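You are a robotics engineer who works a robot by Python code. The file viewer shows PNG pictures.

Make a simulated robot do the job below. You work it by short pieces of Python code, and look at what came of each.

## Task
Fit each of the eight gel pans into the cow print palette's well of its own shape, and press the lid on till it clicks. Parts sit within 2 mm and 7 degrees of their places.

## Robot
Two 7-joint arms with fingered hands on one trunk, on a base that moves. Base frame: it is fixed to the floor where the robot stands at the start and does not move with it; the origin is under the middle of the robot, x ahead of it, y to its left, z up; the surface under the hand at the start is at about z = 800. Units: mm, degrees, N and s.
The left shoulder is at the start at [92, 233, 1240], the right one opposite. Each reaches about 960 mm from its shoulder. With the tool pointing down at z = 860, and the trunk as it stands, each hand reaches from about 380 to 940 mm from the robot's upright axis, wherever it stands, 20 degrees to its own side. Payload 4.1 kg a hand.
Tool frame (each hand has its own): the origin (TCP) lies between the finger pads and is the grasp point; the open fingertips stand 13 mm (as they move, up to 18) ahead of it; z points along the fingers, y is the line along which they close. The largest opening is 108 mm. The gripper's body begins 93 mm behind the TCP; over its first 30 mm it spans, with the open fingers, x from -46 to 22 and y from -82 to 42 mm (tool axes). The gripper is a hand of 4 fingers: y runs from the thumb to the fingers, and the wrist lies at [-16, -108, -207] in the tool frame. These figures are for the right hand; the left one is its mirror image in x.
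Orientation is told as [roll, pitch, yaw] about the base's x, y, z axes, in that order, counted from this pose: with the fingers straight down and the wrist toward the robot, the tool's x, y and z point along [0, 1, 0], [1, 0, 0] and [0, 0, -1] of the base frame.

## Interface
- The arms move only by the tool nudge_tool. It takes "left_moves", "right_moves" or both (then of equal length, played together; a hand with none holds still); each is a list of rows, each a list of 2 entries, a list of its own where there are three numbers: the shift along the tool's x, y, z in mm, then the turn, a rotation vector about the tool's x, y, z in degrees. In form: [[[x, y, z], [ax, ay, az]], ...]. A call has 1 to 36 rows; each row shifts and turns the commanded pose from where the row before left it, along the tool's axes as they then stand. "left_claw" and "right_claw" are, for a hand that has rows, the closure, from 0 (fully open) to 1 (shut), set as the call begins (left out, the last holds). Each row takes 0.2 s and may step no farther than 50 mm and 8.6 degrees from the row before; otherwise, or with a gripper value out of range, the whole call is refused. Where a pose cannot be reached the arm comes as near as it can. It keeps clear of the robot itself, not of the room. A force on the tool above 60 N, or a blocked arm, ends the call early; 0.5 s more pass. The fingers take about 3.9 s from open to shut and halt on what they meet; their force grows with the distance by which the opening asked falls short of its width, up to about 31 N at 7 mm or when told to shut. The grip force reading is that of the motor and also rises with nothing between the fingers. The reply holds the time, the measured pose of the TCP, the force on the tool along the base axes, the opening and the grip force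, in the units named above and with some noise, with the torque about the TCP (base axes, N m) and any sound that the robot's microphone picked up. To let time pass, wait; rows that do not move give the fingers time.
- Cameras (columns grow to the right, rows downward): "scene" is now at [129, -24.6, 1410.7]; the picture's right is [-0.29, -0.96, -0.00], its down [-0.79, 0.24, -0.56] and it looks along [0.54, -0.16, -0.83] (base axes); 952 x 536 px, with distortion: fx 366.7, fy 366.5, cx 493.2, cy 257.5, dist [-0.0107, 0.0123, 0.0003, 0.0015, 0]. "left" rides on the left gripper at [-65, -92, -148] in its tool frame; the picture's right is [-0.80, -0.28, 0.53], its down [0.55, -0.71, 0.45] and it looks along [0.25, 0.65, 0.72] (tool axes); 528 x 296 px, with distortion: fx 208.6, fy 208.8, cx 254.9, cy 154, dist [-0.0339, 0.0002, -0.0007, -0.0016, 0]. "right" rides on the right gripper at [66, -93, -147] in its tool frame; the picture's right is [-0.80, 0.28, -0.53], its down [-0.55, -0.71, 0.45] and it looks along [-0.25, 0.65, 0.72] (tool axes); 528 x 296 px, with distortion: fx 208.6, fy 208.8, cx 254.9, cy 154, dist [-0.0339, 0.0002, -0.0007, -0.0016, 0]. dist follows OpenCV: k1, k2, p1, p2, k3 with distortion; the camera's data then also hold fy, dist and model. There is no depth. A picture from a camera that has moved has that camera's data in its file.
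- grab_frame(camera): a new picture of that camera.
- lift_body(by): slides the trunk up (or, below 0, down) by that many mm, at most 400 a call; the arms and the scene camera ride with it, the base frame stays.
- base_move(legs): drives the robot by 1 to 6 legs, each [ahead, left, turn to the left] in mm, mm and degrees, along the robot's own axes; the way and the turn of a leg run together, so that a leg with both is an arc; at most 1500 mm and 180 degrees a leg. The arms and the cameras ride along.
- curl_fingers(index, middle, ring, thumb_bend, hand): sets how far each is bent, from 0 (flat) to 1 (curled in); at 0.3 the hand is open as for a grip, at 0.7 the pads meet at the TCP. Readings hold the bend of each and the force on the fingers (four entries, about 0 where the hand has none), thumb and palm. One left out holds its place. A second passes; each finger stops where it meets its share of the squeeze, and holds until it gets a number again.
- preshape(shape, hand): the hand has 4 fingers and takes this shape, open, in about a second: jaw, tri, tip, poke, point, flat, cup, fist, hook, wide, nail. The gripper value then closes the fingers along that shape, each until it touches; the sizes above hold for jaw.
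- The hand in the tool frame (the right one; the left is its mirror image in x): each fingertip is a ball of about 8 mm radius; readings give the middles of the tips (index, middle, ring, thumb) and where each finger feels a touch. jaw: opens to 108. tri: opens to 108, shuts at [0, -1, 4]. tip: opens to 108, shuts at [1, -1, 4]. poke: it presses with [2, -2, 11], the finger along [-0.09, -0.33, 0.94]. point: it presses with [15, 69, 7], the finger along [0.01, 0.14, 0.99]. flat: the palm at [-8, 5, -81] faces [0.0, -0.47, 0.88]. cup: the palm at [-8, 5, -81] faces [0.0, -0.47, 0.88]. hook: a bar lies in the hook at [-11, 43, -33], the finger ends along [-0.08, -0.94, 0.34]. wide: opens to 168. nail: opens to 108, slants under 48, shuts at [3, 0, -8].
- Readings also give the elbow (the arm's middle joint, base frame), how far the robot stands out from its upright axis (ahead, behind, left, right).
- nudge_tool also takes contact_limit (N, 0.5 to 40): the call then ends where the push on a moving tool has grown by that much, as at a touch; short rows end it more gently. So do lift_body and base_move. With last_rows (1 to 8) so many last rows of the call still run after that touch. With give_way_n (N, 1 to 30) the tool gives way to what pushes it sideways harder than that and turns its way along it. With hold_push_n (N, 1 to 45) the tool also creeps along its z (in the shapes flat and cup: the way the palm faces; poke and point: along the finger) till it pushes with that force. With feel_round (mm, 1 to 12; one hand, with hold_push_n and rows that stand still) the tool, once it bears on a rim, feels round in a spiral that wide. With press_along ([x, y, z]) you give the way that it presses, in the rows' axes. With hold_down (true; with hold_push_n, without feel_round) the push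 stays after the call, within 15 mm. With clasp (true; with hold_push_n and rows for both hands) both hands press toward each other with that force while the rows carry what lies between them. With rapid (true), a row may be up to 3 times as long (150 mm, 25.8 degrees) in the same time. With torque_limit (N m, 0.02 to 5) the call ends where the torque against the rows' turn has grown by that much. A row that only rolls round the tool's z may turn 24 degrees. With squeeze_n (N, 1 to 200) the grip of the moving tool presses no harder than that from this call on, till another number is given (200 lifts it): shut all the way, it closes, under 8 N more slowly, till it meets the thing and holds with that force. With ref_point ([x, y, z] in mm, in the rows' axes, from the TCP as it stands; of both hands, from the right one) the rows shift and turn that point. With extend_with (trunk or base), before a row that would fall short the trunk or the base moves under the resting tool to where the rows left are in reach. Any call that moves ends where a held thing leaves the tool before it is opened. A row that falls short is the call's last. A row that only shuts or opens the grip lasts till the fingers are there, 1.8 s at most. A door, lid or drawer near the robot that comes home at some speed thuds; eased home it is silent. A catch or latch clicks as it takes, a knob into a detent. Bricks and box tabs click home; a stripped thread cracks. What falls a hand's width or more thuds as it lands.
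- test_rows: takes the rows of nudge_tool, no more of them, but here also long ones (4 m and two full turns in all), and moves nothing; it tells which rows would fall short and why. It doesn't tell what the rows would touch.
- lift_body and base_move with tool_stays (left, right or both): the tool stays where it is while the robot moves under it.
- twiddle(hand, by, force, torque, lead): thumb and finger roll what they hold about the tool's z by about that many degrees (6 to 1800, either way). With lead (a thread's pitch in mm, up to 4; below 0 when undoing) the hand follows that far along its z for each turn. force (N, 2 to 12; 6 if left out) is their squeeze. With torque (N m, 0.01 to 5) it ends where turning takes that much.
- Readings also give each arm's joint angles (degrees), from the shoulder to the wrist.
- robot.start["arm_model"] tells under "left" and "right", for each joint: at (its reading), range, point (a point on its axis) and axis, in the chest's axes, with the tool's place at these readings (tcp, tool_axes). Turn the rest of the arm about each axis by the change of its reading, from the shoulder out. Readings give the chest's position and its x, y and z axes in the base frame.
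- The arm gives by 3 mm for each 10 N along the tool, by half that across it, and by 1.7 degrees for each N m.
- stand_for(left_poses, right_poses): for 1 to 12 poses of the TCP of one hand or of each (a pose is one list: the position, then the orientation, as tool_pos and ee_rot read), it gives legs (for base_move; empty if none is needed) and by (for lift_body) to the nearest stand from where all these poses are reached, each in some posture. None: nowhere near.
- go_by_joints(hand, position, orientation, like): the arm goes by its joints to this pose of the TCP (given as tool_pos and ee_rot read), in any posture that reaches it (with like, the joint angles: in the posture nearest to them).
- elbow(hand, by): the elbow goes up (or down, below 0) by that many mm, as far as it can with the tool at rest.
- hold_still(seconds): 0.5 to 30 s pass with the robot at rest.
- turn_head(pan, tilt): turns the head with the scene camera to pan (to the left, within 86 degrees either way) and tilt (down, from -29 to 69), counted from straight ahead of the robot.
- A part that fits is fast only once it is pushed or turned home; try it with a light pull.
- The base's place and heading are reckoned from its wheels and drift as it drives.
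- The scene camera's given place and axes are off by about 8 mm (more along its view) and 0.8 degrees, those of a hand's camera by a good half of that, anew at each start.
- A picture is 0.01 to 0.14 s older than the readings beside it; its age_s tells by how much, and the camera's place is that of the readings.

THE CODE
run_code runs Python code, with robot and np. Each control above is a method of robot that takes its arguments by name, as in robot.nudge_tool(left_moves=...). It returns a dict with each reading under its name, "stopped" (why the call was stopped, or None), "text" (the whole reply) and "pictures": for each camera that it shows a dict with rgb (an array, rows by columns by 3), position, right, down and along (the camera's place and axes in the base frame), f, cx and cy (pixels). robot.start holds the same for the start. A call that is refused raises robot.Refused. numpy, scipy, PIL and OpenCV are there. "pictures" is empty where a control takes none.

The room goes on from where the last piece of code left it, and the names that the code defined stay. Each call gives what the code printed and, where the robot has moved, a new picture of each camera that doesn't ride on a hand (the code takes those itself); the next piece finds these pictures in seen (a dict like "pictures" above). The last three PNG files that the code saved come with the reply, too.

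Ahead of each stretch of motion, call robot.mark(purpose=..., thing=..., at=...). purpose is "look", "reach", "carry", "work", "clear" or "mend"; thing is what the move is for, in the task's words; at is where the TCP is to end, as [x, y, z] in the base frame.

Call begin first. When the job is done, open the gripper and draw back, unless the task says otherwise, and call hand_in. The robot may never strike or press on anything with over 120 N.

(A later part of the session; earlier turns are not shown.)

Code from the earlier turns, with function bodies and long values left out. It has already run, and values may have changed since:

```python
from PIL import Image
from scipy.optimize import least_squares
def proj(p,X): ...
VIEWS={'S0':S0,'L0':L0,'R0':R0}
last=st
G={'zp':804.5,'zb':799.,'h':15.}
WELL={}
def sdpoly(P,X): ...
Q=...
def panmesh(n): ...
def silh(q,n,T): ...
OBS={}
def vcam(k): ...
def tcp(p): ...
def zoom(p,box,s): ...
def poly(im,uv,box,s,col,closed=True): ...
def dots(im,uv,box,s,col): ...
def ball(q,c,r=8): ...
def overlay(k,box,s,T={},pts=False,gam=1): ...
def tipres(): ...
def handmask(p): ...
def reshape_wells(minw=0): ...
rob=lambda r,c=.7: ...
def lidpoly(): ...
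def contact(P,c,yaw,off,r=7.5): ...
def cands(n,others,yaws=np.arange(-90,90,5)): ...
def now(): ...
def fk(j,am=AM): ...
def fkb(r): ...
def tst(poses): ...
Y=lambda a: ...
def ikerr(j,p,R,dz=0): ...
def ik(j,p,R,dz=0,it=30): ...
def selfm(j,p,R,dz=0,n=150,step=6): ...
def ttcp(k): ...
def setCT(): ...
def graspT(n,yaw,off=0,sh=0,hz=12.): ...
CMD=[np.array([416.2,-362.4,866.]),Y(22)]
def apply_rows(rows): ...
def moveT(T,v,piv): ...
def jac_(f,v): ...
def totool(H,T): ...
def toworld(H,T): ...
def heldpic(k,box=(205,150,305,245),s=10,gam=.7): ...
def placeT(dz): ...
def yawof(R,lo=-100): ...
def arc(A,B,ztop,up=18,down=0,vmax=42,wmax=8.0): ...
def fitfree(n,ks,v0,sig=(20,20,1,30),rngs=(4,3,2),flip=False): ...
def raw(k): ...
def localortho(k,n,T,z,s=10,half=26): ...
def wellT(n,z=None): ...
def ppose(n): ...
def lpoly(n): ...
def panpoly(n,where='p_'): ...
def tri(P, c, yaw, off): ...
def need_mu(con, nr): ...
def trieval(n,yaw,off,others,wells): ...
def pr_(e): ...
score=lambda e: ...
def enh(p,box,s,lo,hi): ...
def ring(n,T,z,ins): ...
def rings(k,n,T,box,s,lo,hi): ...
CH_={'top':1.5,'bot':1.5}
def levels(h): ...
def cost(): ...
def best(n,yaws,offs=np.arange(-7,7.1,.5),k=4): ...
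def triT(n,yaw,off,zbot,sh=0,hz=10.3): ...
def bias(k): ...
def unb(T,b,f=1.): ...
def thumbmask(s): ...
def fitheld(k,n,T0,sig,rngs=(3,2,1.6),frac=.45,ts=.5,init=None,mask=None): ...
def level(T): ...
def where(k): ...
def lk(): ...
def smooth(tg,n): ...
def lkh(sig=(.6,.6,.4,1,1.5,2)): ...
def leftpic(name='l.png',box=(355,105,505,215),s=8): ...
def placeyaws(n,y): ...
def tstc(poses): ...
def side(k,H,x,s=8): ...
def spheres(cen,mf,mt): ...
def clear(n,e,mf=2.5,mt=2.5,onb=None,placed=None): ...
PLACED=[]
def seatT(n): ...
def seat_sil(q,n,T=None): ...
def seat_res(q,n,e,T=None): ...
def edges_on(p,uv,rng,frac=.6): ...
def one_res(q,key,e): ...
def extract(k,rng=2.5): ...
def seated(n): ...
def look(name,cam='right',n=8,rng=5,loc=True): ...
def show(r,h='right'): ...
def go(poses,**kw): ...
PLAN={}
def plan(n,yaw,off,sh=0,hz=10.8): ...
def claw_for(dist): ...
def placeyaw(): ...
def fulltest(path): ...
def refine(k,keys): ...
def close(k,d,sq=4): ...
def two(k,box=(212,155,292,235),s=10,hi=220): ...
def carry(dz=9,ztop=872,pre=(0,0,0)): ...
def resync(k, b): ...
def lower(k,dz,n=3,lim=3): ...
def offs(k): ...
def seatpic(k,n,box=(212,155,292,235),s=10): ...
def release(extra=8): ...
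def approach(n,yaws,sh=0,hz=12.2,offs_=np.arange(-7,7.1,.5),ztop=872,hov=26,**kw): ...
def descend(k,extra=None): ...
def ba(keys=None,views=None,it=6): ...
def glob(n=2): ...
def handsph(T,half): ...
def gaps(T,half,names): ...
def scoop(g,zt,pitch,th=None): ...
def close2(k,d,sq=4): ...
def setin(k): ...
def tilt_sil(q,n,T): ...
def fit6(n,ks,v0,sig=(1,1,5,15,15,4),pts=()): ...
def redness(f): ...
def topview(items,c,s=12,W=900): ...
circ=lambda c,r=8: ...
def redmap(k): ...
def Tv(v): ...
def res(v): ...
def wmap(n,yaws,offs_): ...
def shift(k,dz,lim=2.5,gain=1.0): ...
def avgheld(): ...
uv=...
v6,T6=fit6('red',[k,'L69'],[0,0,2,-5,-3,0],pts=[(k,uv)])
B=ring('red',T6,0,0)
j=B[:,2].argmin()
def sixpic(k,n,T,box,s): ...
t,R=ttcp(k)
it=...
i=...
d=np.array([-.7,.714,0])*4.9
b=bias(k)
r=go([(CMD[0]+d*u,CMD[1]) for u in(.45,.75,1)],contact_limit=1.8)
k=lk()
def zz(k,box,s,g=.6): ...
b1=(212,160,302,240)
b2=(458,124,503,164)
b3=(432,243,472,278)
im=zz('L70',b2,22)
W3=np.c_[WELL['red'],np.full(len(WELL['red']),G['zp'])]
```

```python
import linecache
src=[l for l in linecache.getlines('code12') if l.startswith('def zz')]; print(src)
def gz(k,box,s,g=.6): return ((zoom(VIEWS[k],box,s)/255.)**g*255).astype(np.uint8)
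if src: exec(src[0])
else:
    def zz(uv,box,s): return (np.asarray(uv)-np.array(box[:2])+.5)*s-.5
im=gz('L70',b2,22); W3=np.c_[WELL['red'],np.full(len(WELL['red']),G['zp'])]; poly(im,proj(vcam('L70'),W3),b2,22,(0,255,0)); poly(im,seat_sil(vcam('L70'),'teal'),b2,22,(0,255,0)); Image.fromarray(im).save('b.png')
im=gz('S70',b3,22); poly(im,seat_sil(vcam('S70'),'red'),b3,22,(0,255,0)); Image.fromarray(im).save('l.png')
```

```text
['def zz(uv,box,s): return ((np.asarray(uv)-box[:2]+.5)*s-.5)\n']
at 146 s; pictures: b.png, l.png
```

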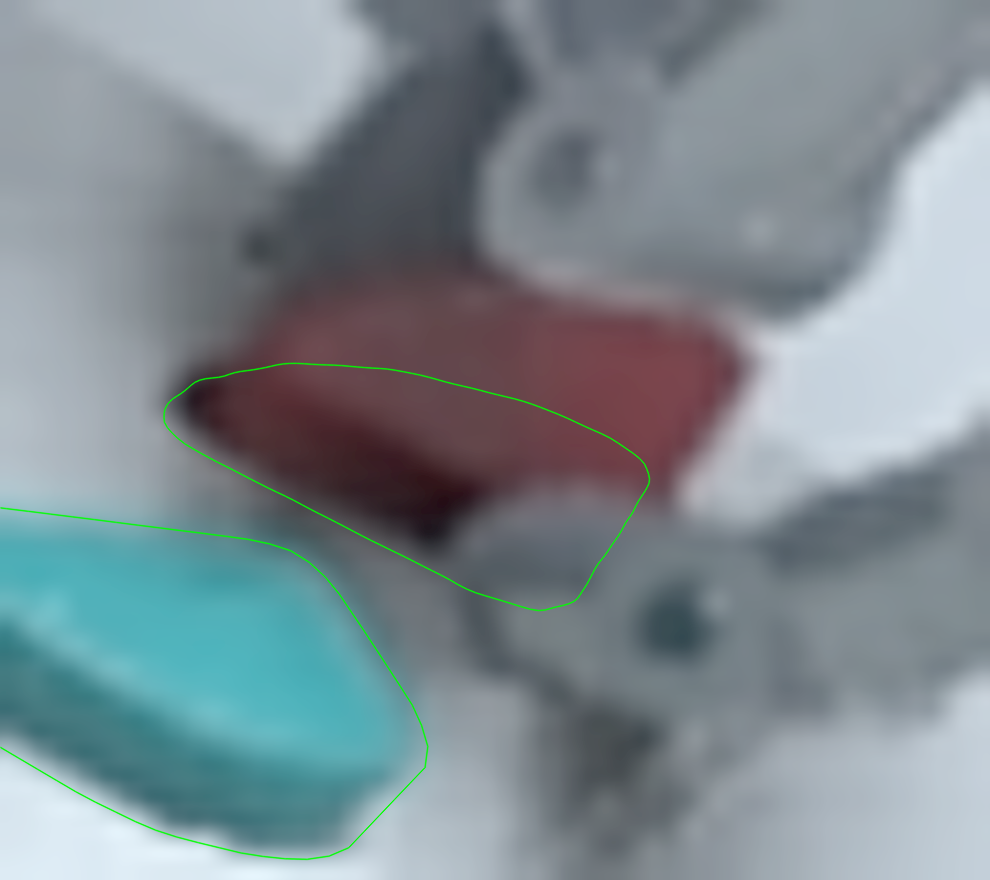

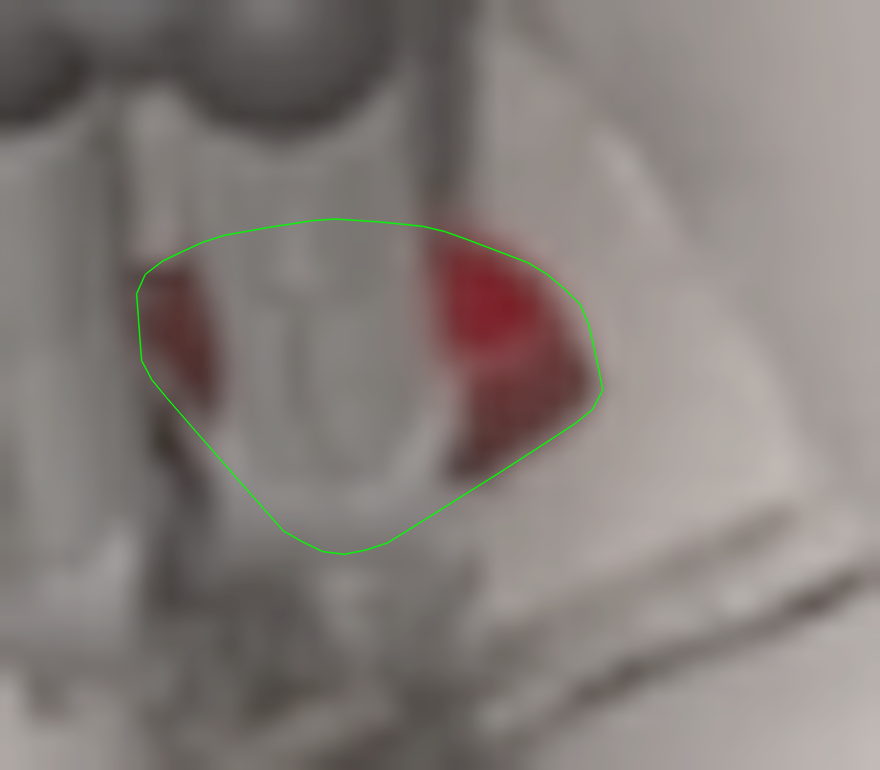

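```python
def px(P,box,s): return np.array(P,float)/s+box[:2]-.5+.5/s
PT=[(k,px([(268,312),(295,365),(330,420),(380,480),(300,283),(380,258),(470,231),(525,255),(565,350),(598,430)],b1,11),0,.4),
    ('L70',px([(600,300),(700,305),(755,360),(720,440),(685,495),(290,290),(400,270)],b2,22),.6,.4),('L70',px([(400,440),(300,385)],b2,22),0,.7),
    ('S70',px([(480,235),(540,280),(555,320),(490,372),(150,265)],b3,22),.2,.5)]
SI=[(k,px([(185,362),(230,335)],b1,11),0,.5)]
T0=seatT('red'); piv=T0[0]+[0,0,3]; M=panmesh('red')
def fn(v):
    T=moveT(T0,v,piv); r=[(sdpoly(proj(vcam(kk),ring('red',T,G['h']-1.3,0.2)),uv)+o)/s for kk,uv,o,s in PT]
    r+=[(sdpoly(silh(vcam(kk),'red',T),uv)+o)/s for kk,uv,o,s in SI]
    X=np.vstack([ring('red',T,z,max(0,1.5-z))[::4] for z in(0,1.5,3,5)]); pen=np.maximum(np.minimum(G['zp']-X[:,2],sdpoly(WELL['red'],X[:,:2])),T0[0][2]-X[:,2]); 
    return np.r_[np.concatenate(r),max(0,pen.max())/.2,v/[2,2,5,15,15,5]]
f=least_squares(fn,[0,-1,3,-8,2,0],jac=lambda v:np.stack([(fn(v+.05*e)-fn(v-.05*e))/.1 for e in np.eye(6)],1),max_nfev=25); v6=f.x; T6=moveT(T0,v6,piv); print(v6,f.cost,f.fun.round(1))
B=ring('red',T6,0,1.5); print('highest bottom point',B[B[:,2].argmax()],'lowest',B[B[:,2].argmin()],'apex',B[B[:,0].argmin()])
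Image.fromarray(np.hstack([sixpic(k,'red',T6,b1,9),sixpic('L70','red',T6,b2,18)])).save('a.png')
t,R=ttcp(k); it=[(WELL['red'],(255,0,0)),(ring('red',T6,1.5,0)[:,:2],(0,160,0)),(ring('red',T6,0,1.5)[:,:2],(0,0,0)),(ring('red',T6,16,0)[:,:2],(0,200,200))]
for i in(0,1,3): it.append((circ(t+R@np.array(last['right_fingertips'][i]),6.5+.5*(i==3)),(0,0,255)))
Image.fromarray(topview(it,Q['w_red'],13)).save('b.png'); print(CH_)
```

```text
[ 0.39 -0.47  3.02 -9.3  -4.26  1.56] 22.363142768969887 [ 0.6 -1.  -0.3  1.  -0.3 -0.2  0.4  1.9 -0.8 -1.9 -1.2  1.3  0.9  2.4  2.5  2.6  0.9  0.6  0.3 -0.3 -1.   0.8  0.6  0.  -1.6 -2.1  0.1  0.2 -0.2  0.6 -0.6
 -0.3  0.3]
highest bottom point [533.19 -91.21 813.22] lowest [525.18 -65.64 808.43] apex [522.24 -70.71 809.03]
{'top': 1.5, 'bot': 1.5}
at 146 s; pictures: a.png, b.png
```

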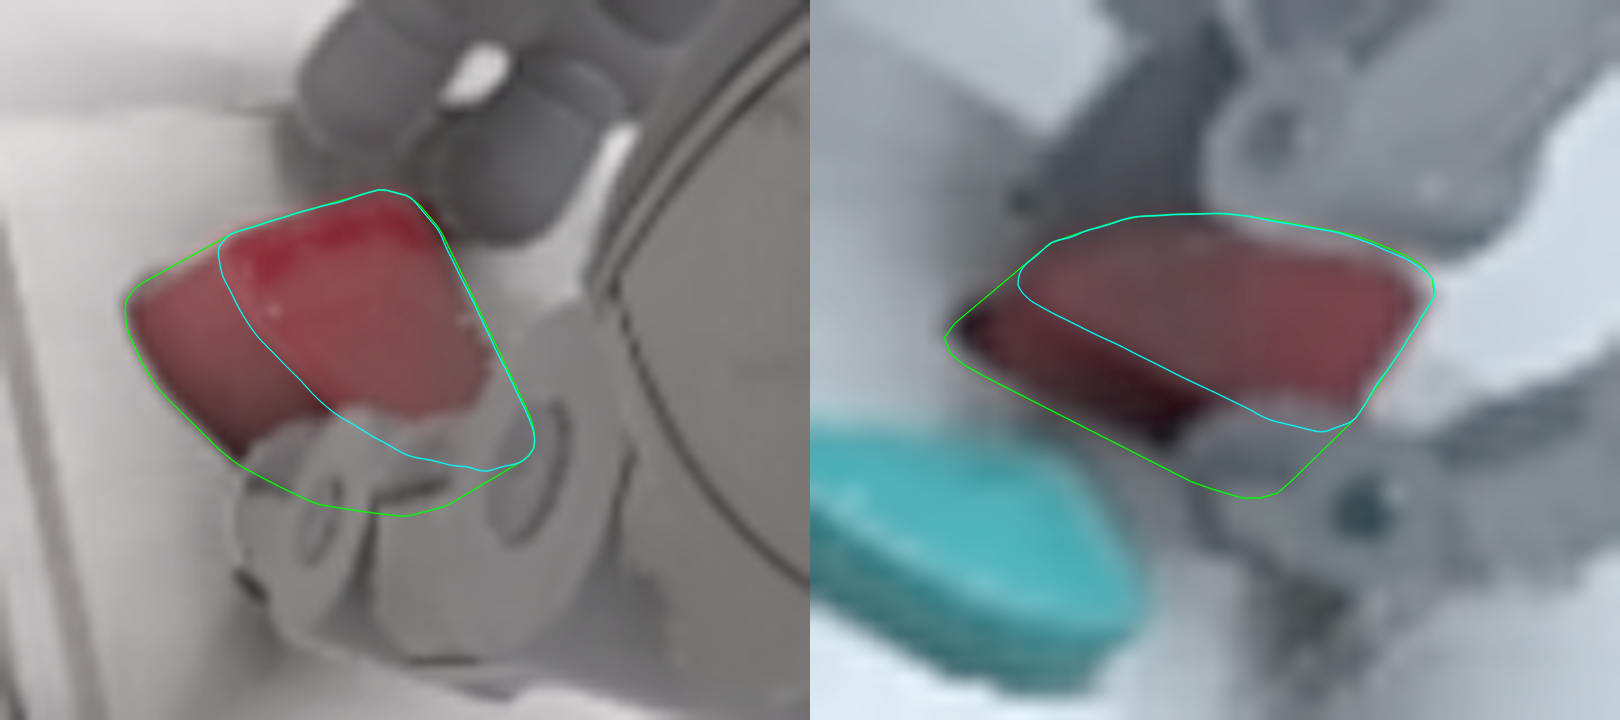

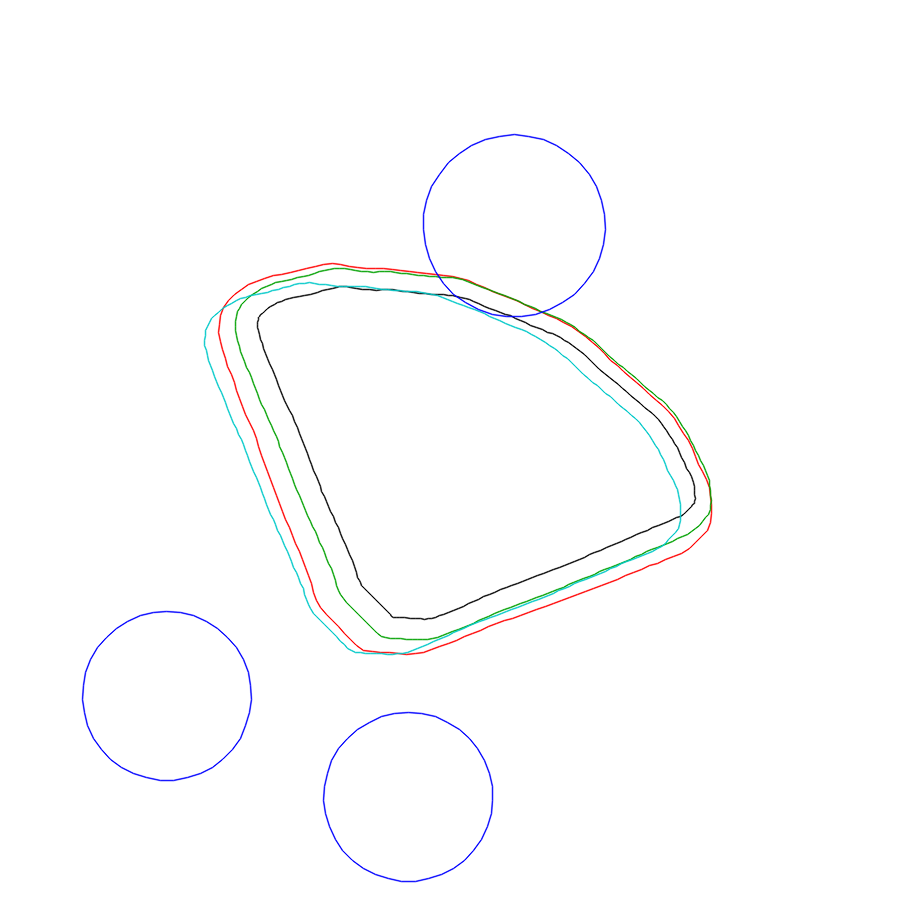

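```python
b=bias(k); t,R=ttcp(k); th=R@np.array([-1.2,-21.5,0]); tgt=np.r_[np.array([536.3,-83.5])-th[:2],845.5]; c=tgt-(t-CMD[0]); print(c-CMD[0])
robot.mark(purpose='mend',thing='red gel pan',at=(tgt-[0,0,7]).tolist())
p0=CMD[0].copy(); ps=[p0+[.8,-.8,4],p0+[.8,-1.5,12],np.r_[p0[:2]*.55+c[:2]*.45,c[2]+.5],c]
PLACED.remove('red')
r=go([(p,CMD[1]) for p in ps]); k=lk(); PLACED.append('red')
Image.fromarray(seatpic(k,'red')).save('a.png'); leftpic()
```

```text
[-15.09  -6.17  17.03]
t 146.8 stop None | pos [512.7, -76.9, 847.0] [0.5, -0.5, 153.6] F [0.2, 0.4, 1.6] w 25.6 ff [0.0, 0.0, 0.0, 0.1, 0.0, 0.0] j [  93   35 -127   81  -24   60   48]
   tips [[10.5, 20.4, 4.9], [-9.6, 21.6, 5.2], [-0.9, -22.6, 3.3]] touch None chest z 1215.0
R71 tcp [516.39 -75.36 846.48] [  0.9   -0.29 153.8 ] vs cmd [ 2.79 -0.69  2.08] [-0.11  0.01  0.17] v [ 2.85  4.05 -0.21  0.07 -0.32  0.1 ] sd [0.22 0.34 0.14] n 398 mad 0.16
at 147 s; pictures: scene, a.png, l.png
```

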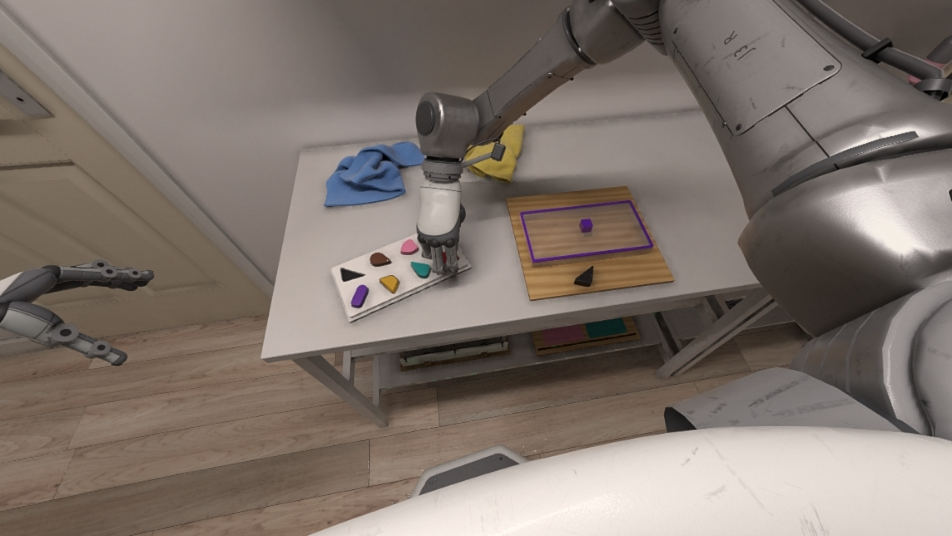

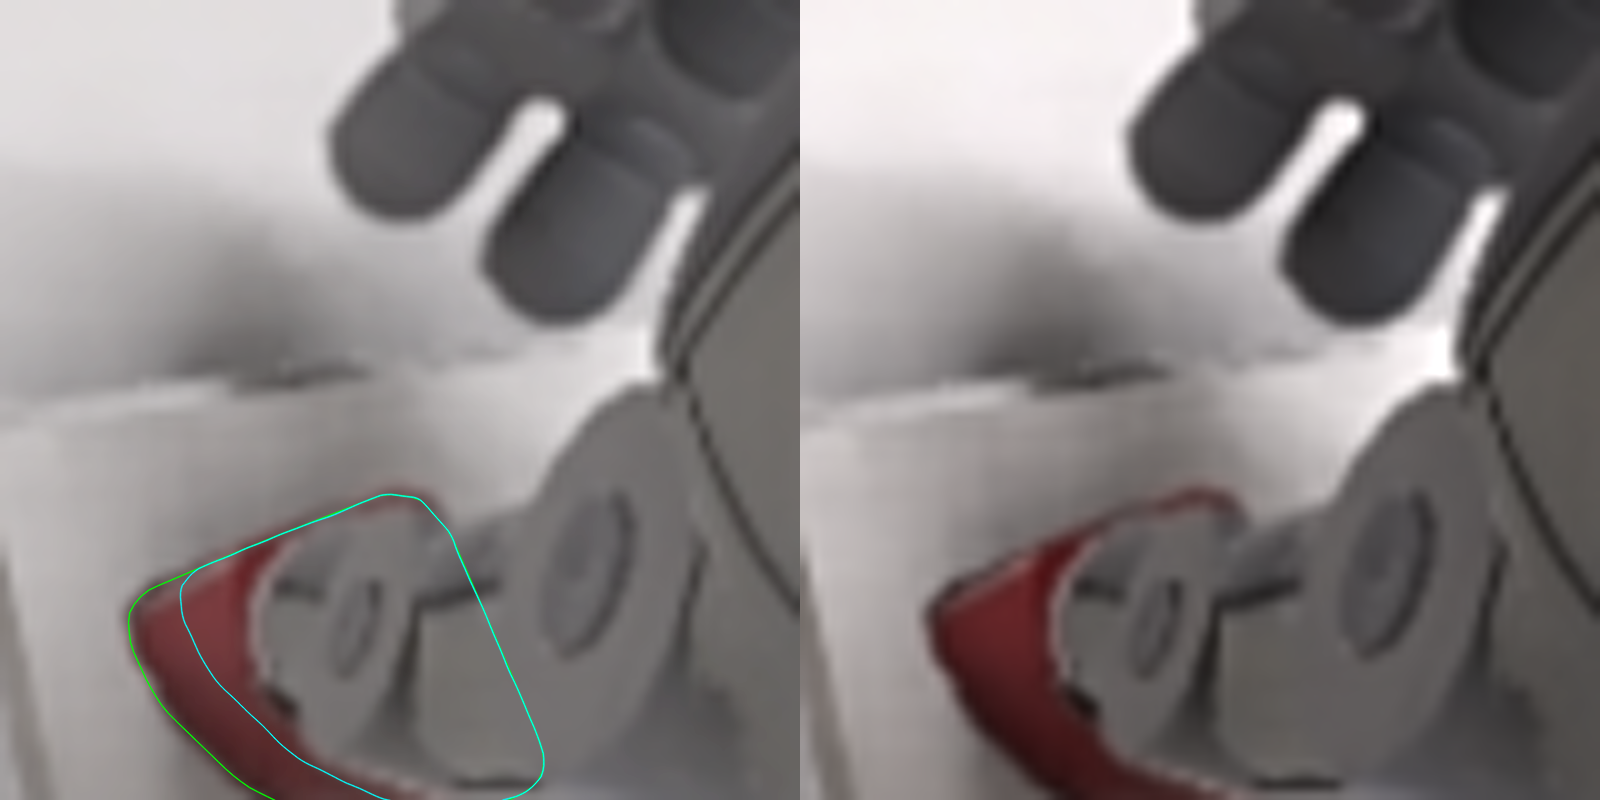

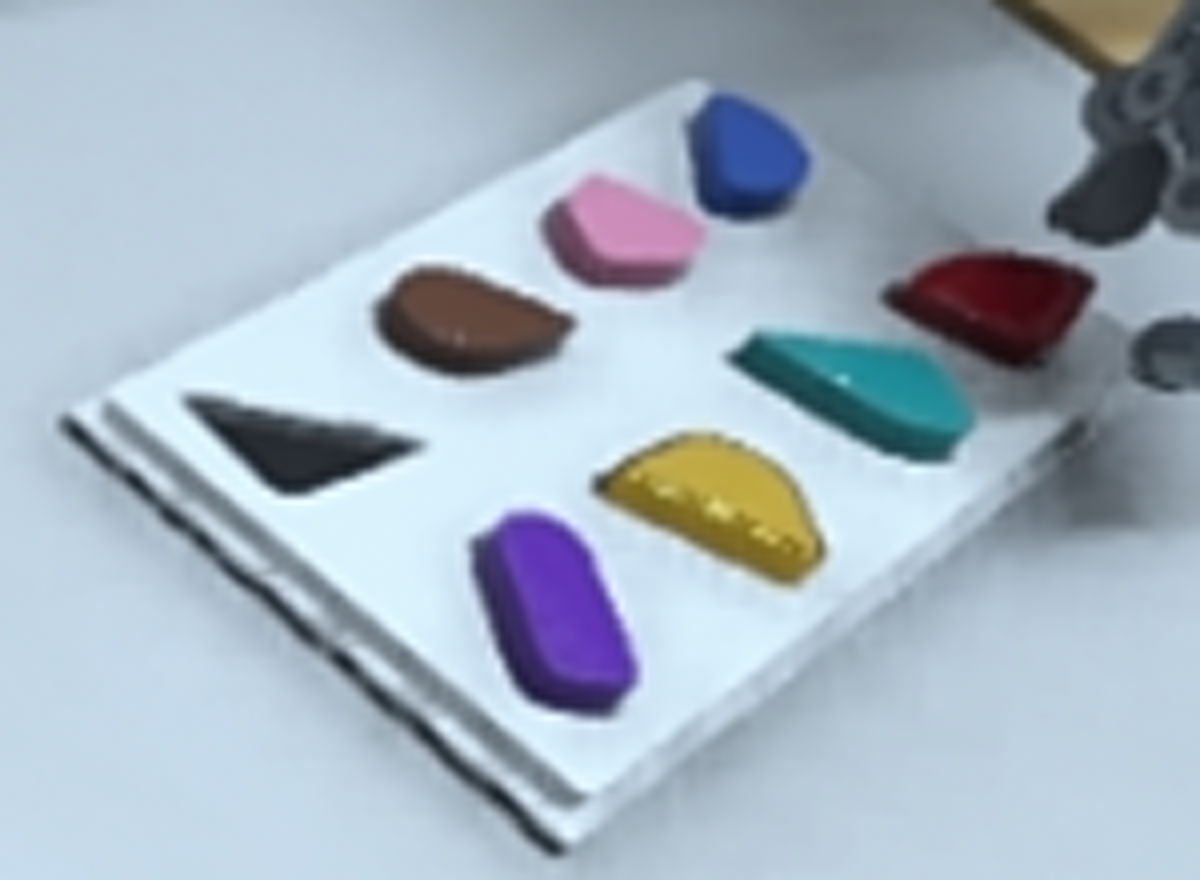

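```python
b=bias(k); p0=CMD[0].copy(); PLACED.remove('red')
r=go([(p0-[0,0,z],CMD[1]) for z in(4,6.5,8.5,10,11.5)],contact_limit=5); k=lk(); PLACED.append('red')
if r['stopped']: resync(k,b)
print([a for a in r if 'sound' in a or 'heard' in a])
Image.fromarray(seatpic(k,'red',box=(212,175,292,255))).save('a.png'); leftpic()
```

```text
t 148.1 stop None | pos [513.6, -79.1, 836.8] [0.5, -0.5, 153.6] F [0.0, -0.4, 3.6] w 25.6 ff [0.0, 0.0, 0.0, 0.0, 4.2, 0.1] j [  92   35 -127   80  -24   60   48]
   tips [[10.5, 20.4, 4.9], [-9.6, 21.6, 5.2], [-0.9, -22.6, 3.3]] touch [None, None, None, [-3.3, -25.1, 13.0]] chest z 1215.1
R72 tcp [516.4  -75.88 835.91] [  0.91  -0.29 153.78] vs cmd [ 2.8  -1.21  3.01] [-0.1   0.01  0.16] v [ 2.81  3.96  0.06  0.09 -0.31  0.1 ] sd [0.2  0.33 0.13] n 411 mad 0.19
[]
at 148 s; pictures: scene, a.png, l.png
```

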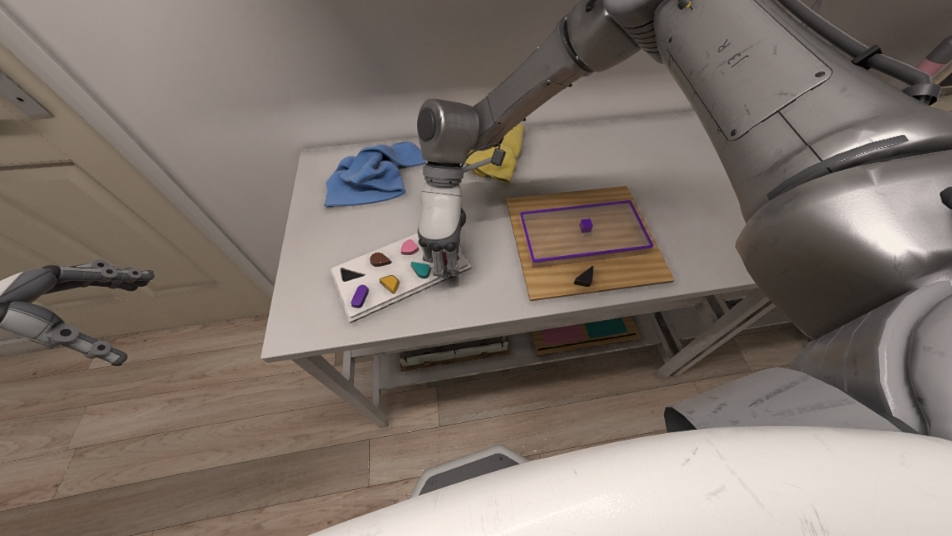

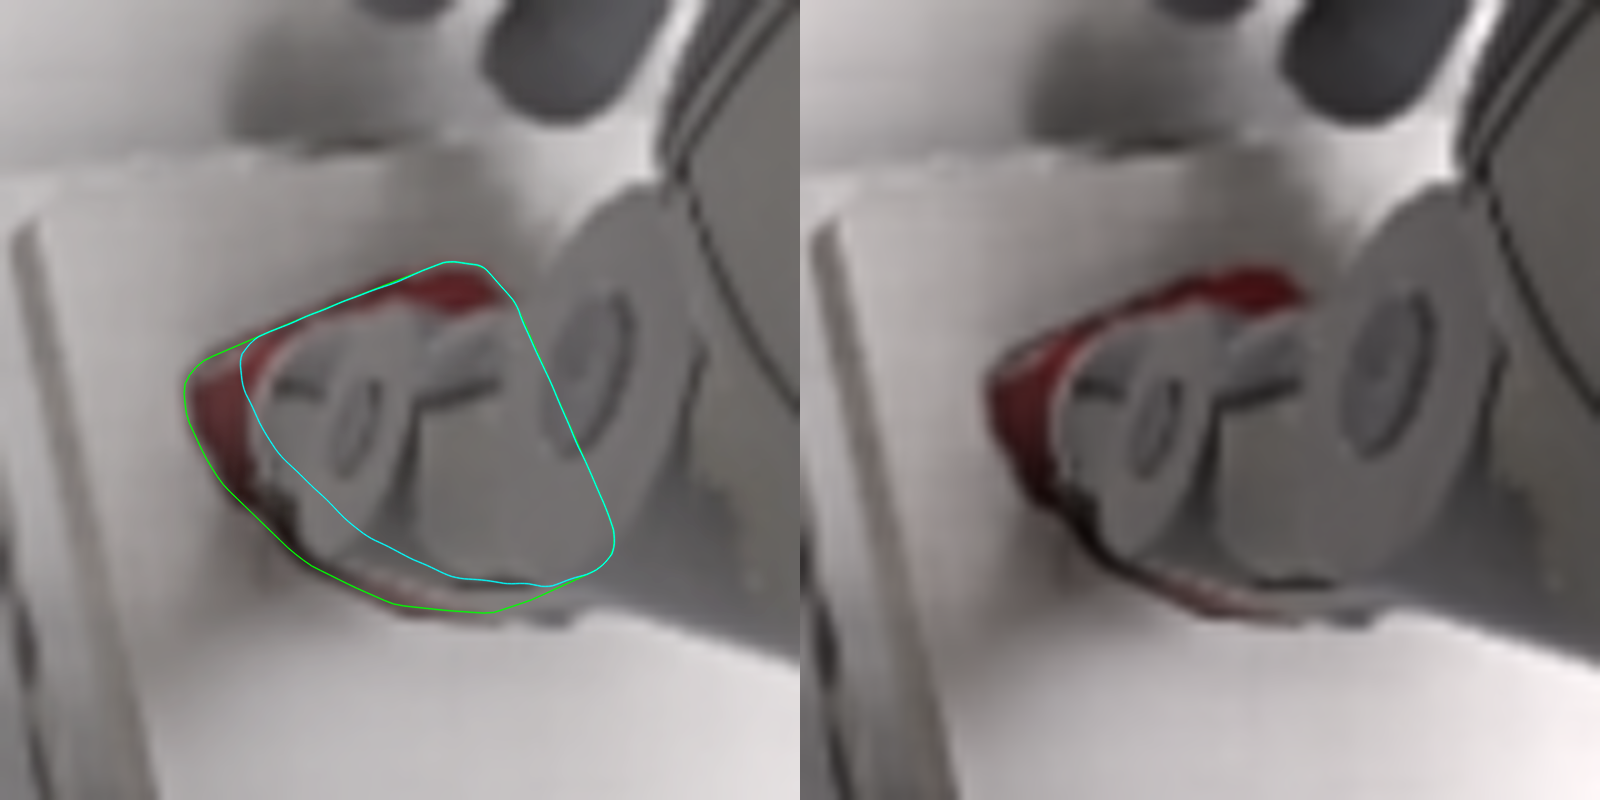

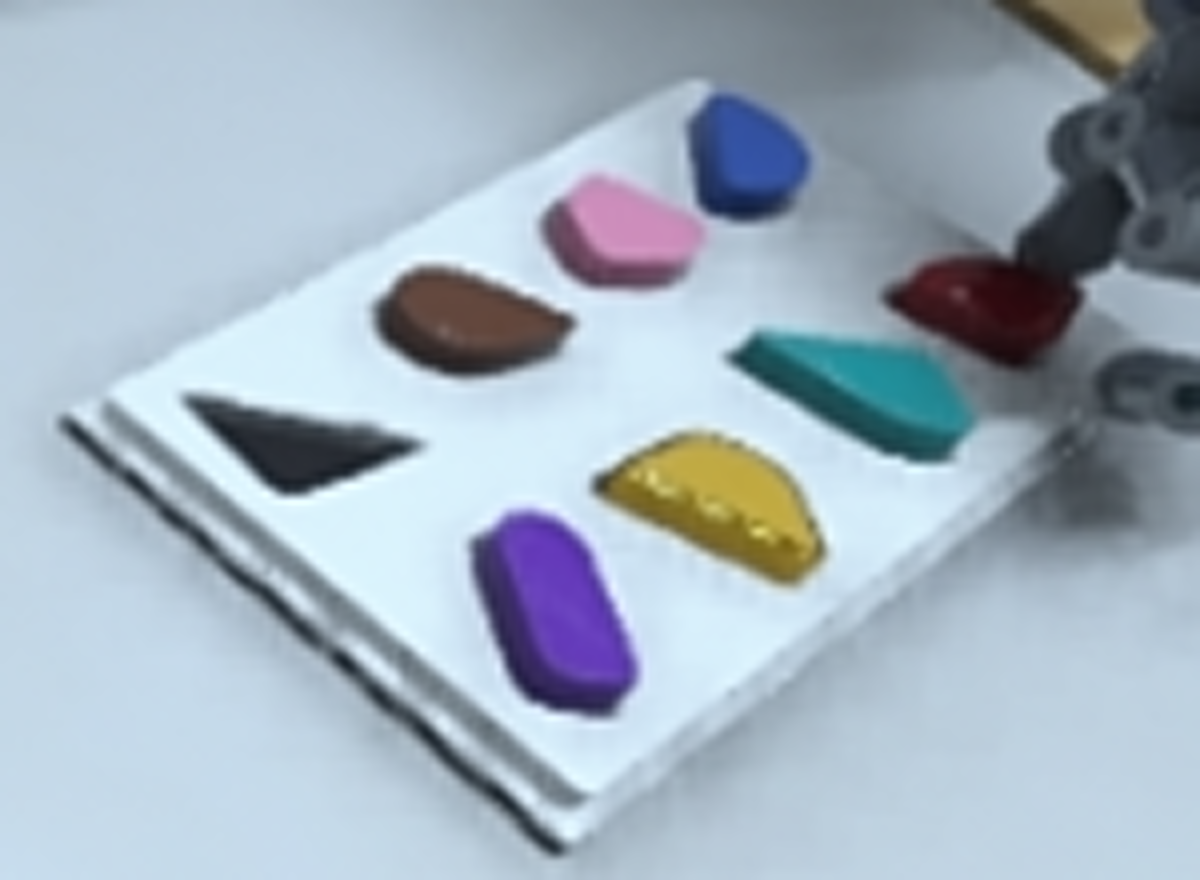

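```python
es=best('black',np.arange(184,210,1.),np.arange(-6,3.1,.5),k=5)
for e in es[:2]:
    T=plan('black',e['yaw'],e['off'],0,11.8); print([gaps(T,h,[]) for h in(17,20,22)])
for y in(185,190,195,200):
    e=best('black',[y],np.arange(-6,3.1,.5),k=1)[0]; T=plan('black',e['yaw'],e['off'],0,11.8); print(gaps(T,20,[]))
    path=arc(tuple(CMD),(T[0]+[0,0,26],T[1]),866,up=14,down=6); print(len(path),fulltest(path+[T]))
```

```text
yaw  198 off -2.0 mu  2.2 worst  7.9 ang [-40.  40.   2.] dy -1.3 w 20.8 lid 19.2 pan 99.0  well 15.8 purple
  yaw  200 off -2.5 mu  3.3 worst  8.7 ang [-39.  40.   0.] dy -0.8 w 20.6 lid 19.5 pan 99.0  well 15.2 purple
  yaw  199 off -1.5 mu  0.4 worst  9.4 ang [-39.  35.   3.] dy -2.3 w 21.3 lid 19.3 pan 99.0  well 15.4 purple
  yaw  199 off -2.0 mu  1.6 worst  9.0 ang [-42.  41.   3.] dy -1.5 w 20.9 lid 19.3 pan 99.0  well 15.5 purple
  yaw  200 off -2.0 mu  3.5 worst  8.7 ang [-40.  39.   0.] dy -1.7 w 21.0 lid 19.5 pan 99.0  well 15.2 purple
black grasp [ 414.19 -303.59  823.04] mu 2 8 [-40.  40.   2.] dy -1.3 centres apart 33.8
[{'lid': (46.2, 54.9, 10.1)}, {'lid': (48.9, 57.5, 8.0)}, {'lid': (50.6, 59.3, 6.4)}]
black grasp [ 414.02 -303.15  823.04] mu 3 9 [-39.  40.   0.] dy -0.8 centres apart 33.6
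[{'lid': (45.9, 55.1, 10.7)}, {'lid': (48.5, 57.7, 8.5)}, {'lid': (50.2, 59.4, 7.1)}]
  yaw  185 off -6.0 mu 18.4 worst 21.8 ang [-22.  34.  15.] dy  6.9 w 22.8 lid 19.0 pan 99.0  well 20.4 purple
black grasp [ 413.5  -299.4   823.04] mu 18 22 [-22.  34.  15.] dy 6.9 centres apart 35.8
{'lid': (53.9, 58.5, 7.1)}
10 None
  yaw  190 off -1.0 mu 11.6 worst 18.5 ang [-44.  42.  12.] dy -1.2 w 21.0 lid 18.2 pan 99.0  well 18.2 purple
black grasp [ 414.55 -304.41  823.04] mu 12 18 [-44.  42.  12.] dy -1.2 centres apart 34.0
{'lid': (50.7, 57.0, 6.1)}
11 None
  yaw  195 off -2.0 mu  4.4 worst 11.2 ang [-41.  44.   6.] dy -0.6 w 20.4 lid 18.9 pan 99.0  well 16.7 purple
black grasp [ 414.21 -303.54  823.04] mu 4 11 [-41.  44.   6.] dy -0.6 centres apart 33.4
{'lid': (49.8, 57.5, 7.4)}
11 None
  yaw  200 off -2.5 mu  3.3 worst  8.7 ang [-39.  40.   0.] dy -0.8 w 20.6 lid 19.5 pan 99.0  well 15.2 purple
black grasp [ 414.02 -303.15  823.04] mu 3 9 [-39.  40.   0.] dy -0.8 centres apart 33.6
{'lid': (48.5, 57.7, 8.5)}
11 None
at 148 s; pictures: scene
```

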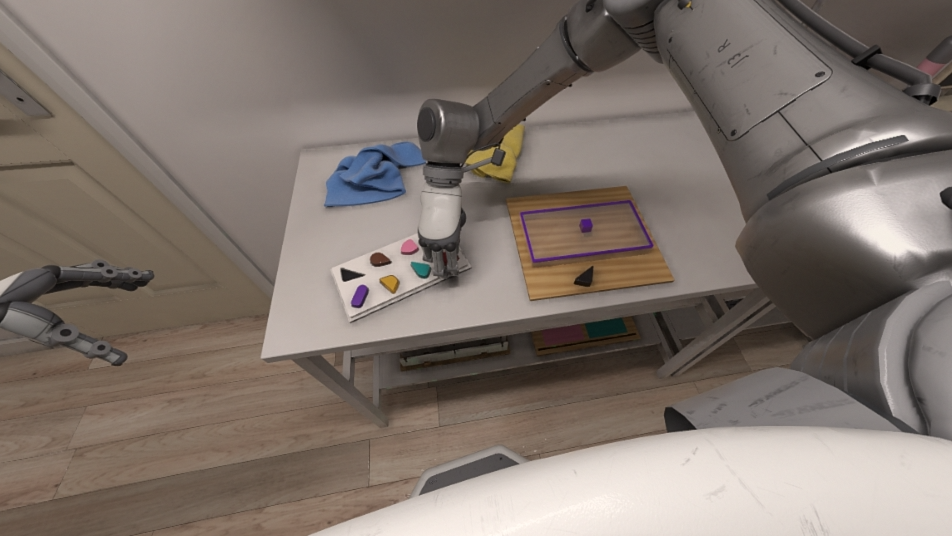

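```python
k=approach('black',[198],0,11.8,[-2.],ztop=866)
leftpic()
```

```text
yaw  198 off -2.0 mu  2.2 worst  7.9 ang [-40.  40.   2.] dy -1.3 w 20.8 lid 19.2 pan 99.0  well 15.8 purple
black grasp [ 414.19 -303.59  823.04] mu 2 8 [-40.  40.   2.] dy -1.3 centres apart 33.8
{}
11 None
t 151.5 stop None | pos [413.0, -308.8, 848.1] [-0.1, 0.0, -161.8] F [-0.7, 0.2, -0.2] w 26.6 ff [0.1, 0.0, 0.1, 0.0, 0.0, 0.0] j [  89   60 -123  102  -66   75   24]
   tips [[10.5, 20.4, 4.9], [-8.7, 21.8, 3.5], [-0.9, -22.6, 3.3]] touch None chest z 1214.2
R73 tcp [ 413.13 -305.07  849.45] [  -0.19    0.15 -161.76] vs cmd [-1.05 -1.48  0.42] [-0.19  0.15  0.24] v [ 2.04  1.67 -1.37  0.07  0.07 -0.06] sd [0.34 0.39 0.27] n 234 mad 0.1
to go [  1.05   1.48 -26.42]
at 152 s; pictures: scene, r.png, l.png
```

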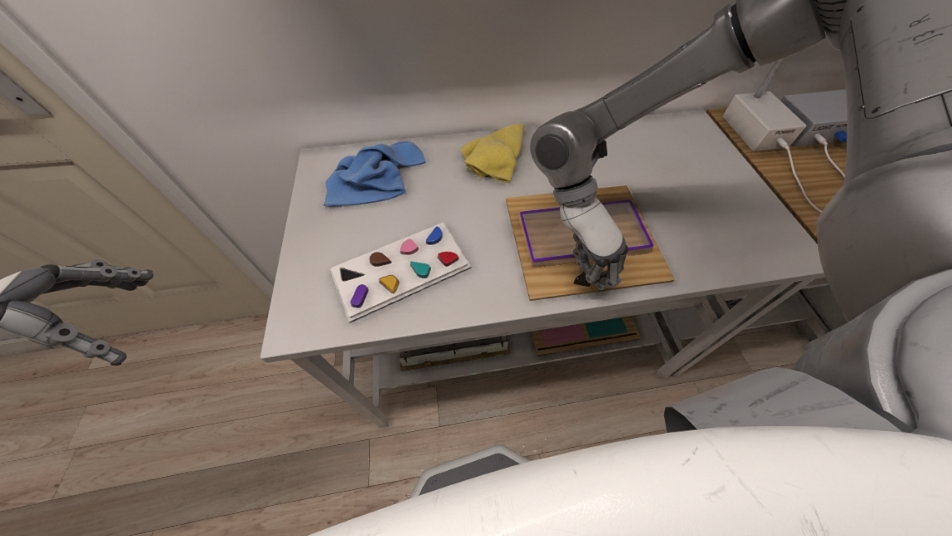

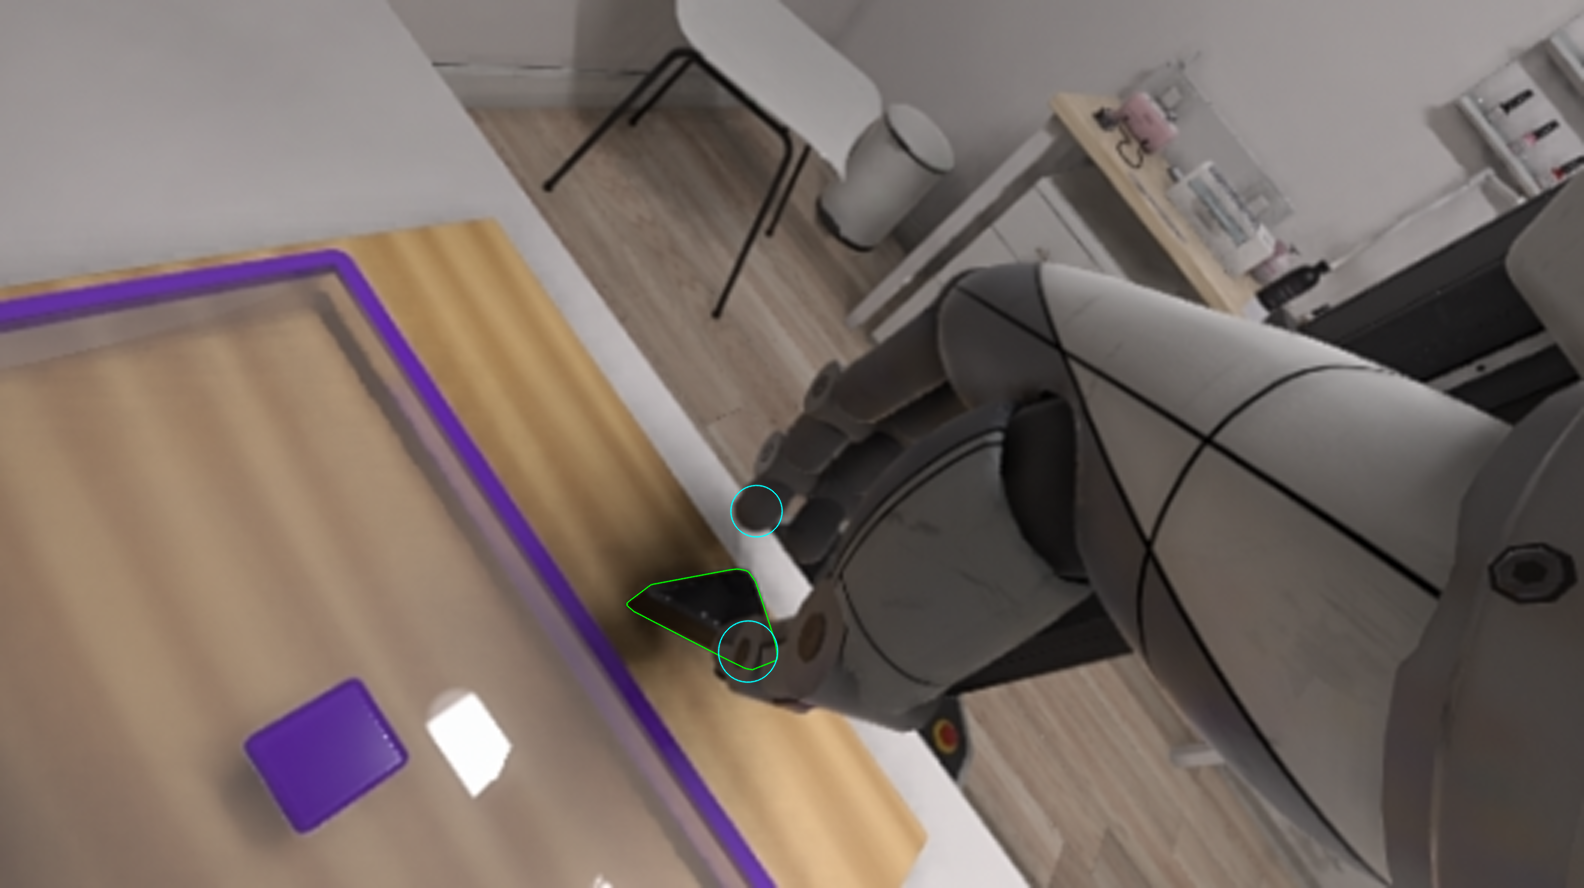

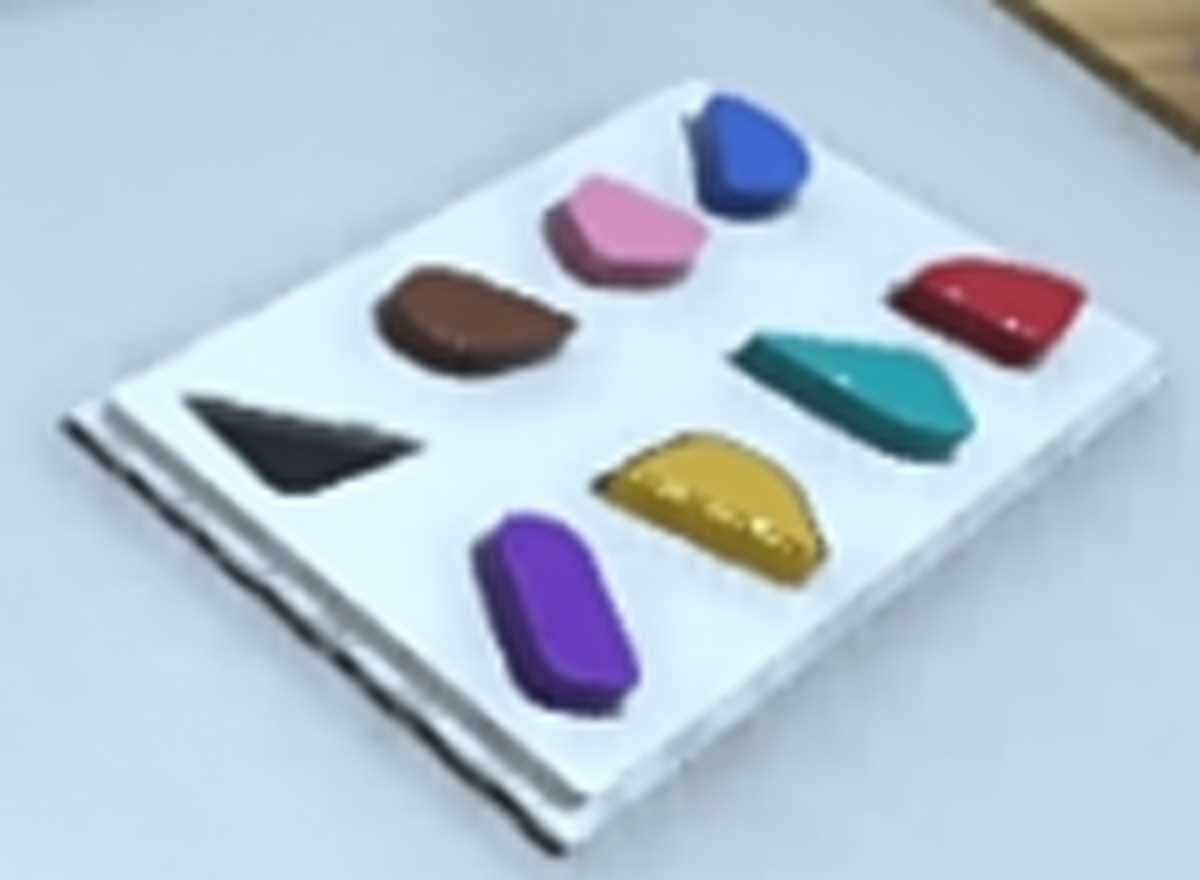

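```python
look('S73','scene',n=12); look('L73','left',n=12)
print(Q['p_black'])
r,k,d=descend(k,7.3); print(Q['p_black'])
Image.fromarray(overlay(k,(195,130,325,240),7,gam=.5)).save('b.png')
```

```text
[ 415.83 -305.15   55.25]
black grasp [ 414.18 -303.64  823.04] mu 2 8 [-40.  40.   2.] dy -1.3 centres apart 33.8
t 153.0 stop None | pos [414.4, -306.5, 821.0] [-0.1, -0.1, -162.1] F [-0.2, 0.7, 2.6] w 24.5 ff [0.0, 0.0, 0.0, 0.0, 1.0, 0.0] j [  86   58 -123   99  -66   73   24]
   tips [[10.0, 20.2, 3.4], [-9.0, 20.0, 4.4], [-0.9, -20.6, 3.6]] touch [None, None, None, [3.8, -24.6, 13.8]] chest z 1214.2
R74 tcp [ 415.36 -302.89  821.8 ] [  -0.26   -0.25 -162.07] vs cmd [ 0.1  -0.79 -0.87] [-0.46 -0.11  0.17] v [ 1.77  2.04 -0.56  0.12  0.18 -0.05] sd [0.31 0.34 0.26] n 201 mad 0.11
left to go (tool axes) [ 0.34  1.35 -1.24]
[ 415.83 -305.19   55.15]
at 153 s; pictures: scene, b.png
```

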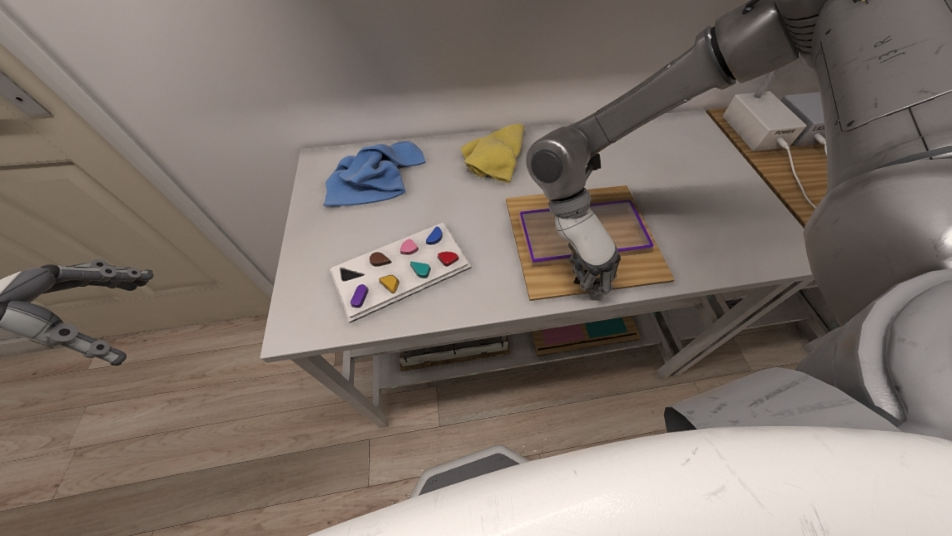

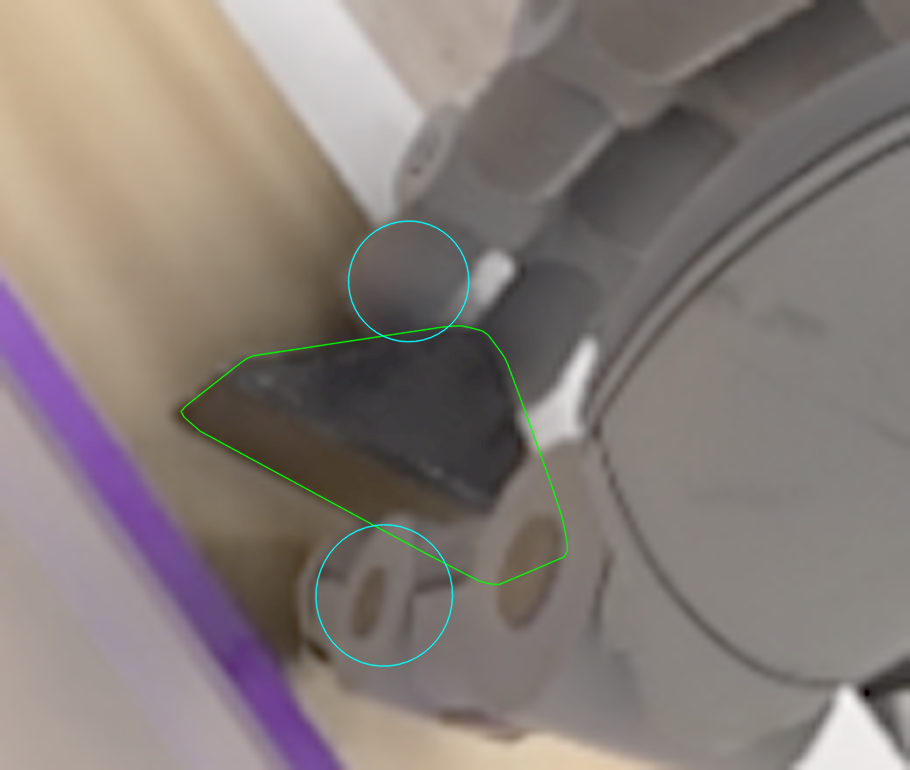

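```python
r=go([(CMD[0]+CMD[1]@np.array([.4,1.1,-2.4]),CMD[1])]); k=lk(); T=PLAN['T']; d=T[1].T@(T[0]-ttcp(k)[0]); hh=ttcp(k)[0][2]-G['zb']; print(d,hh)
if 16.2<hh<17.7 and np.abs(d[:2]).max()<1.3:
    k=close(k,np.zeros(3)); Image.fromarray(two(k)).save('b.png')
```

```text
t 153.5 stop None | pos [413.8, -306.9, 822.6] [-0.1, 0.0, -162.1] F [-0.4, -0.6, 0.5] w 24.5 ff [0.1, 0.1, 0.1, 0.1, 0.0, 0.0] j [  86   58 -123   99  -66   73   24]
   tips [[10.0, 20.2, 3.4], [-9.0, 20.0, 4.4], [-0.9, -20.6, 3.6]] touch None chest z 1214.1
R75 tcp [ 414.62 -303.66  824.41] [  -0.21   -0.17 -162.05] vs cmd [ 0.27 -0.85 -0.66] [-0.41 -0.03  0.2 ] v [ 0.92  1.24 -0.14  0.08  0.16 -0.13] sd [0.31 0.34 0.25] n 205 mad 0.11
[-0.16  0.4   1.37] 16.969991637130192
t 154.9 stop None | pos [413.6, -306.9, 822.5] [-0.1, -0.1, -162.1] F [-0.17, -0.03, 0.15] w 16.0 ff [2.4, 1.1, 0.0, 0.0, 3.1, 0.0] j [  86   58 -123   99  -66   73   24]
   tips [[9.0, 14.9, 4.7], [-9.6, 16.0, 4.2], [0.1, -17.0, 3.2]] touch [[6.0, 12.0, 4.2], [-4.9, 10.9, 3.5], None, [0.3, -11.0, 4.0]] chest z 1214.2
R76 tcp [ 414.58 -303.48  824.27] [  -0.13   -0.13 -162.06] vs cmd [ 0.24 -0.68 -0.8 ] [-0.33  0.01  0.18] v [ 1.25  1.37 -0.15  0.05  0.07 -0.08] sd [0.6  0.45 0.38] n 156 mad 0.1
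R76 black in hand: change [ 1.28 -1.57  0.06  0.14 -0.08 -0.91] sd [0.15 0.21 0.23 0.47 0.46 0.43] pts 66 mad 0.09 touch [0.83 0.39 0.32]
pan in hand [ 3.29 -2.33 16.89]
at 155 s; pictures: scene, b.png
```

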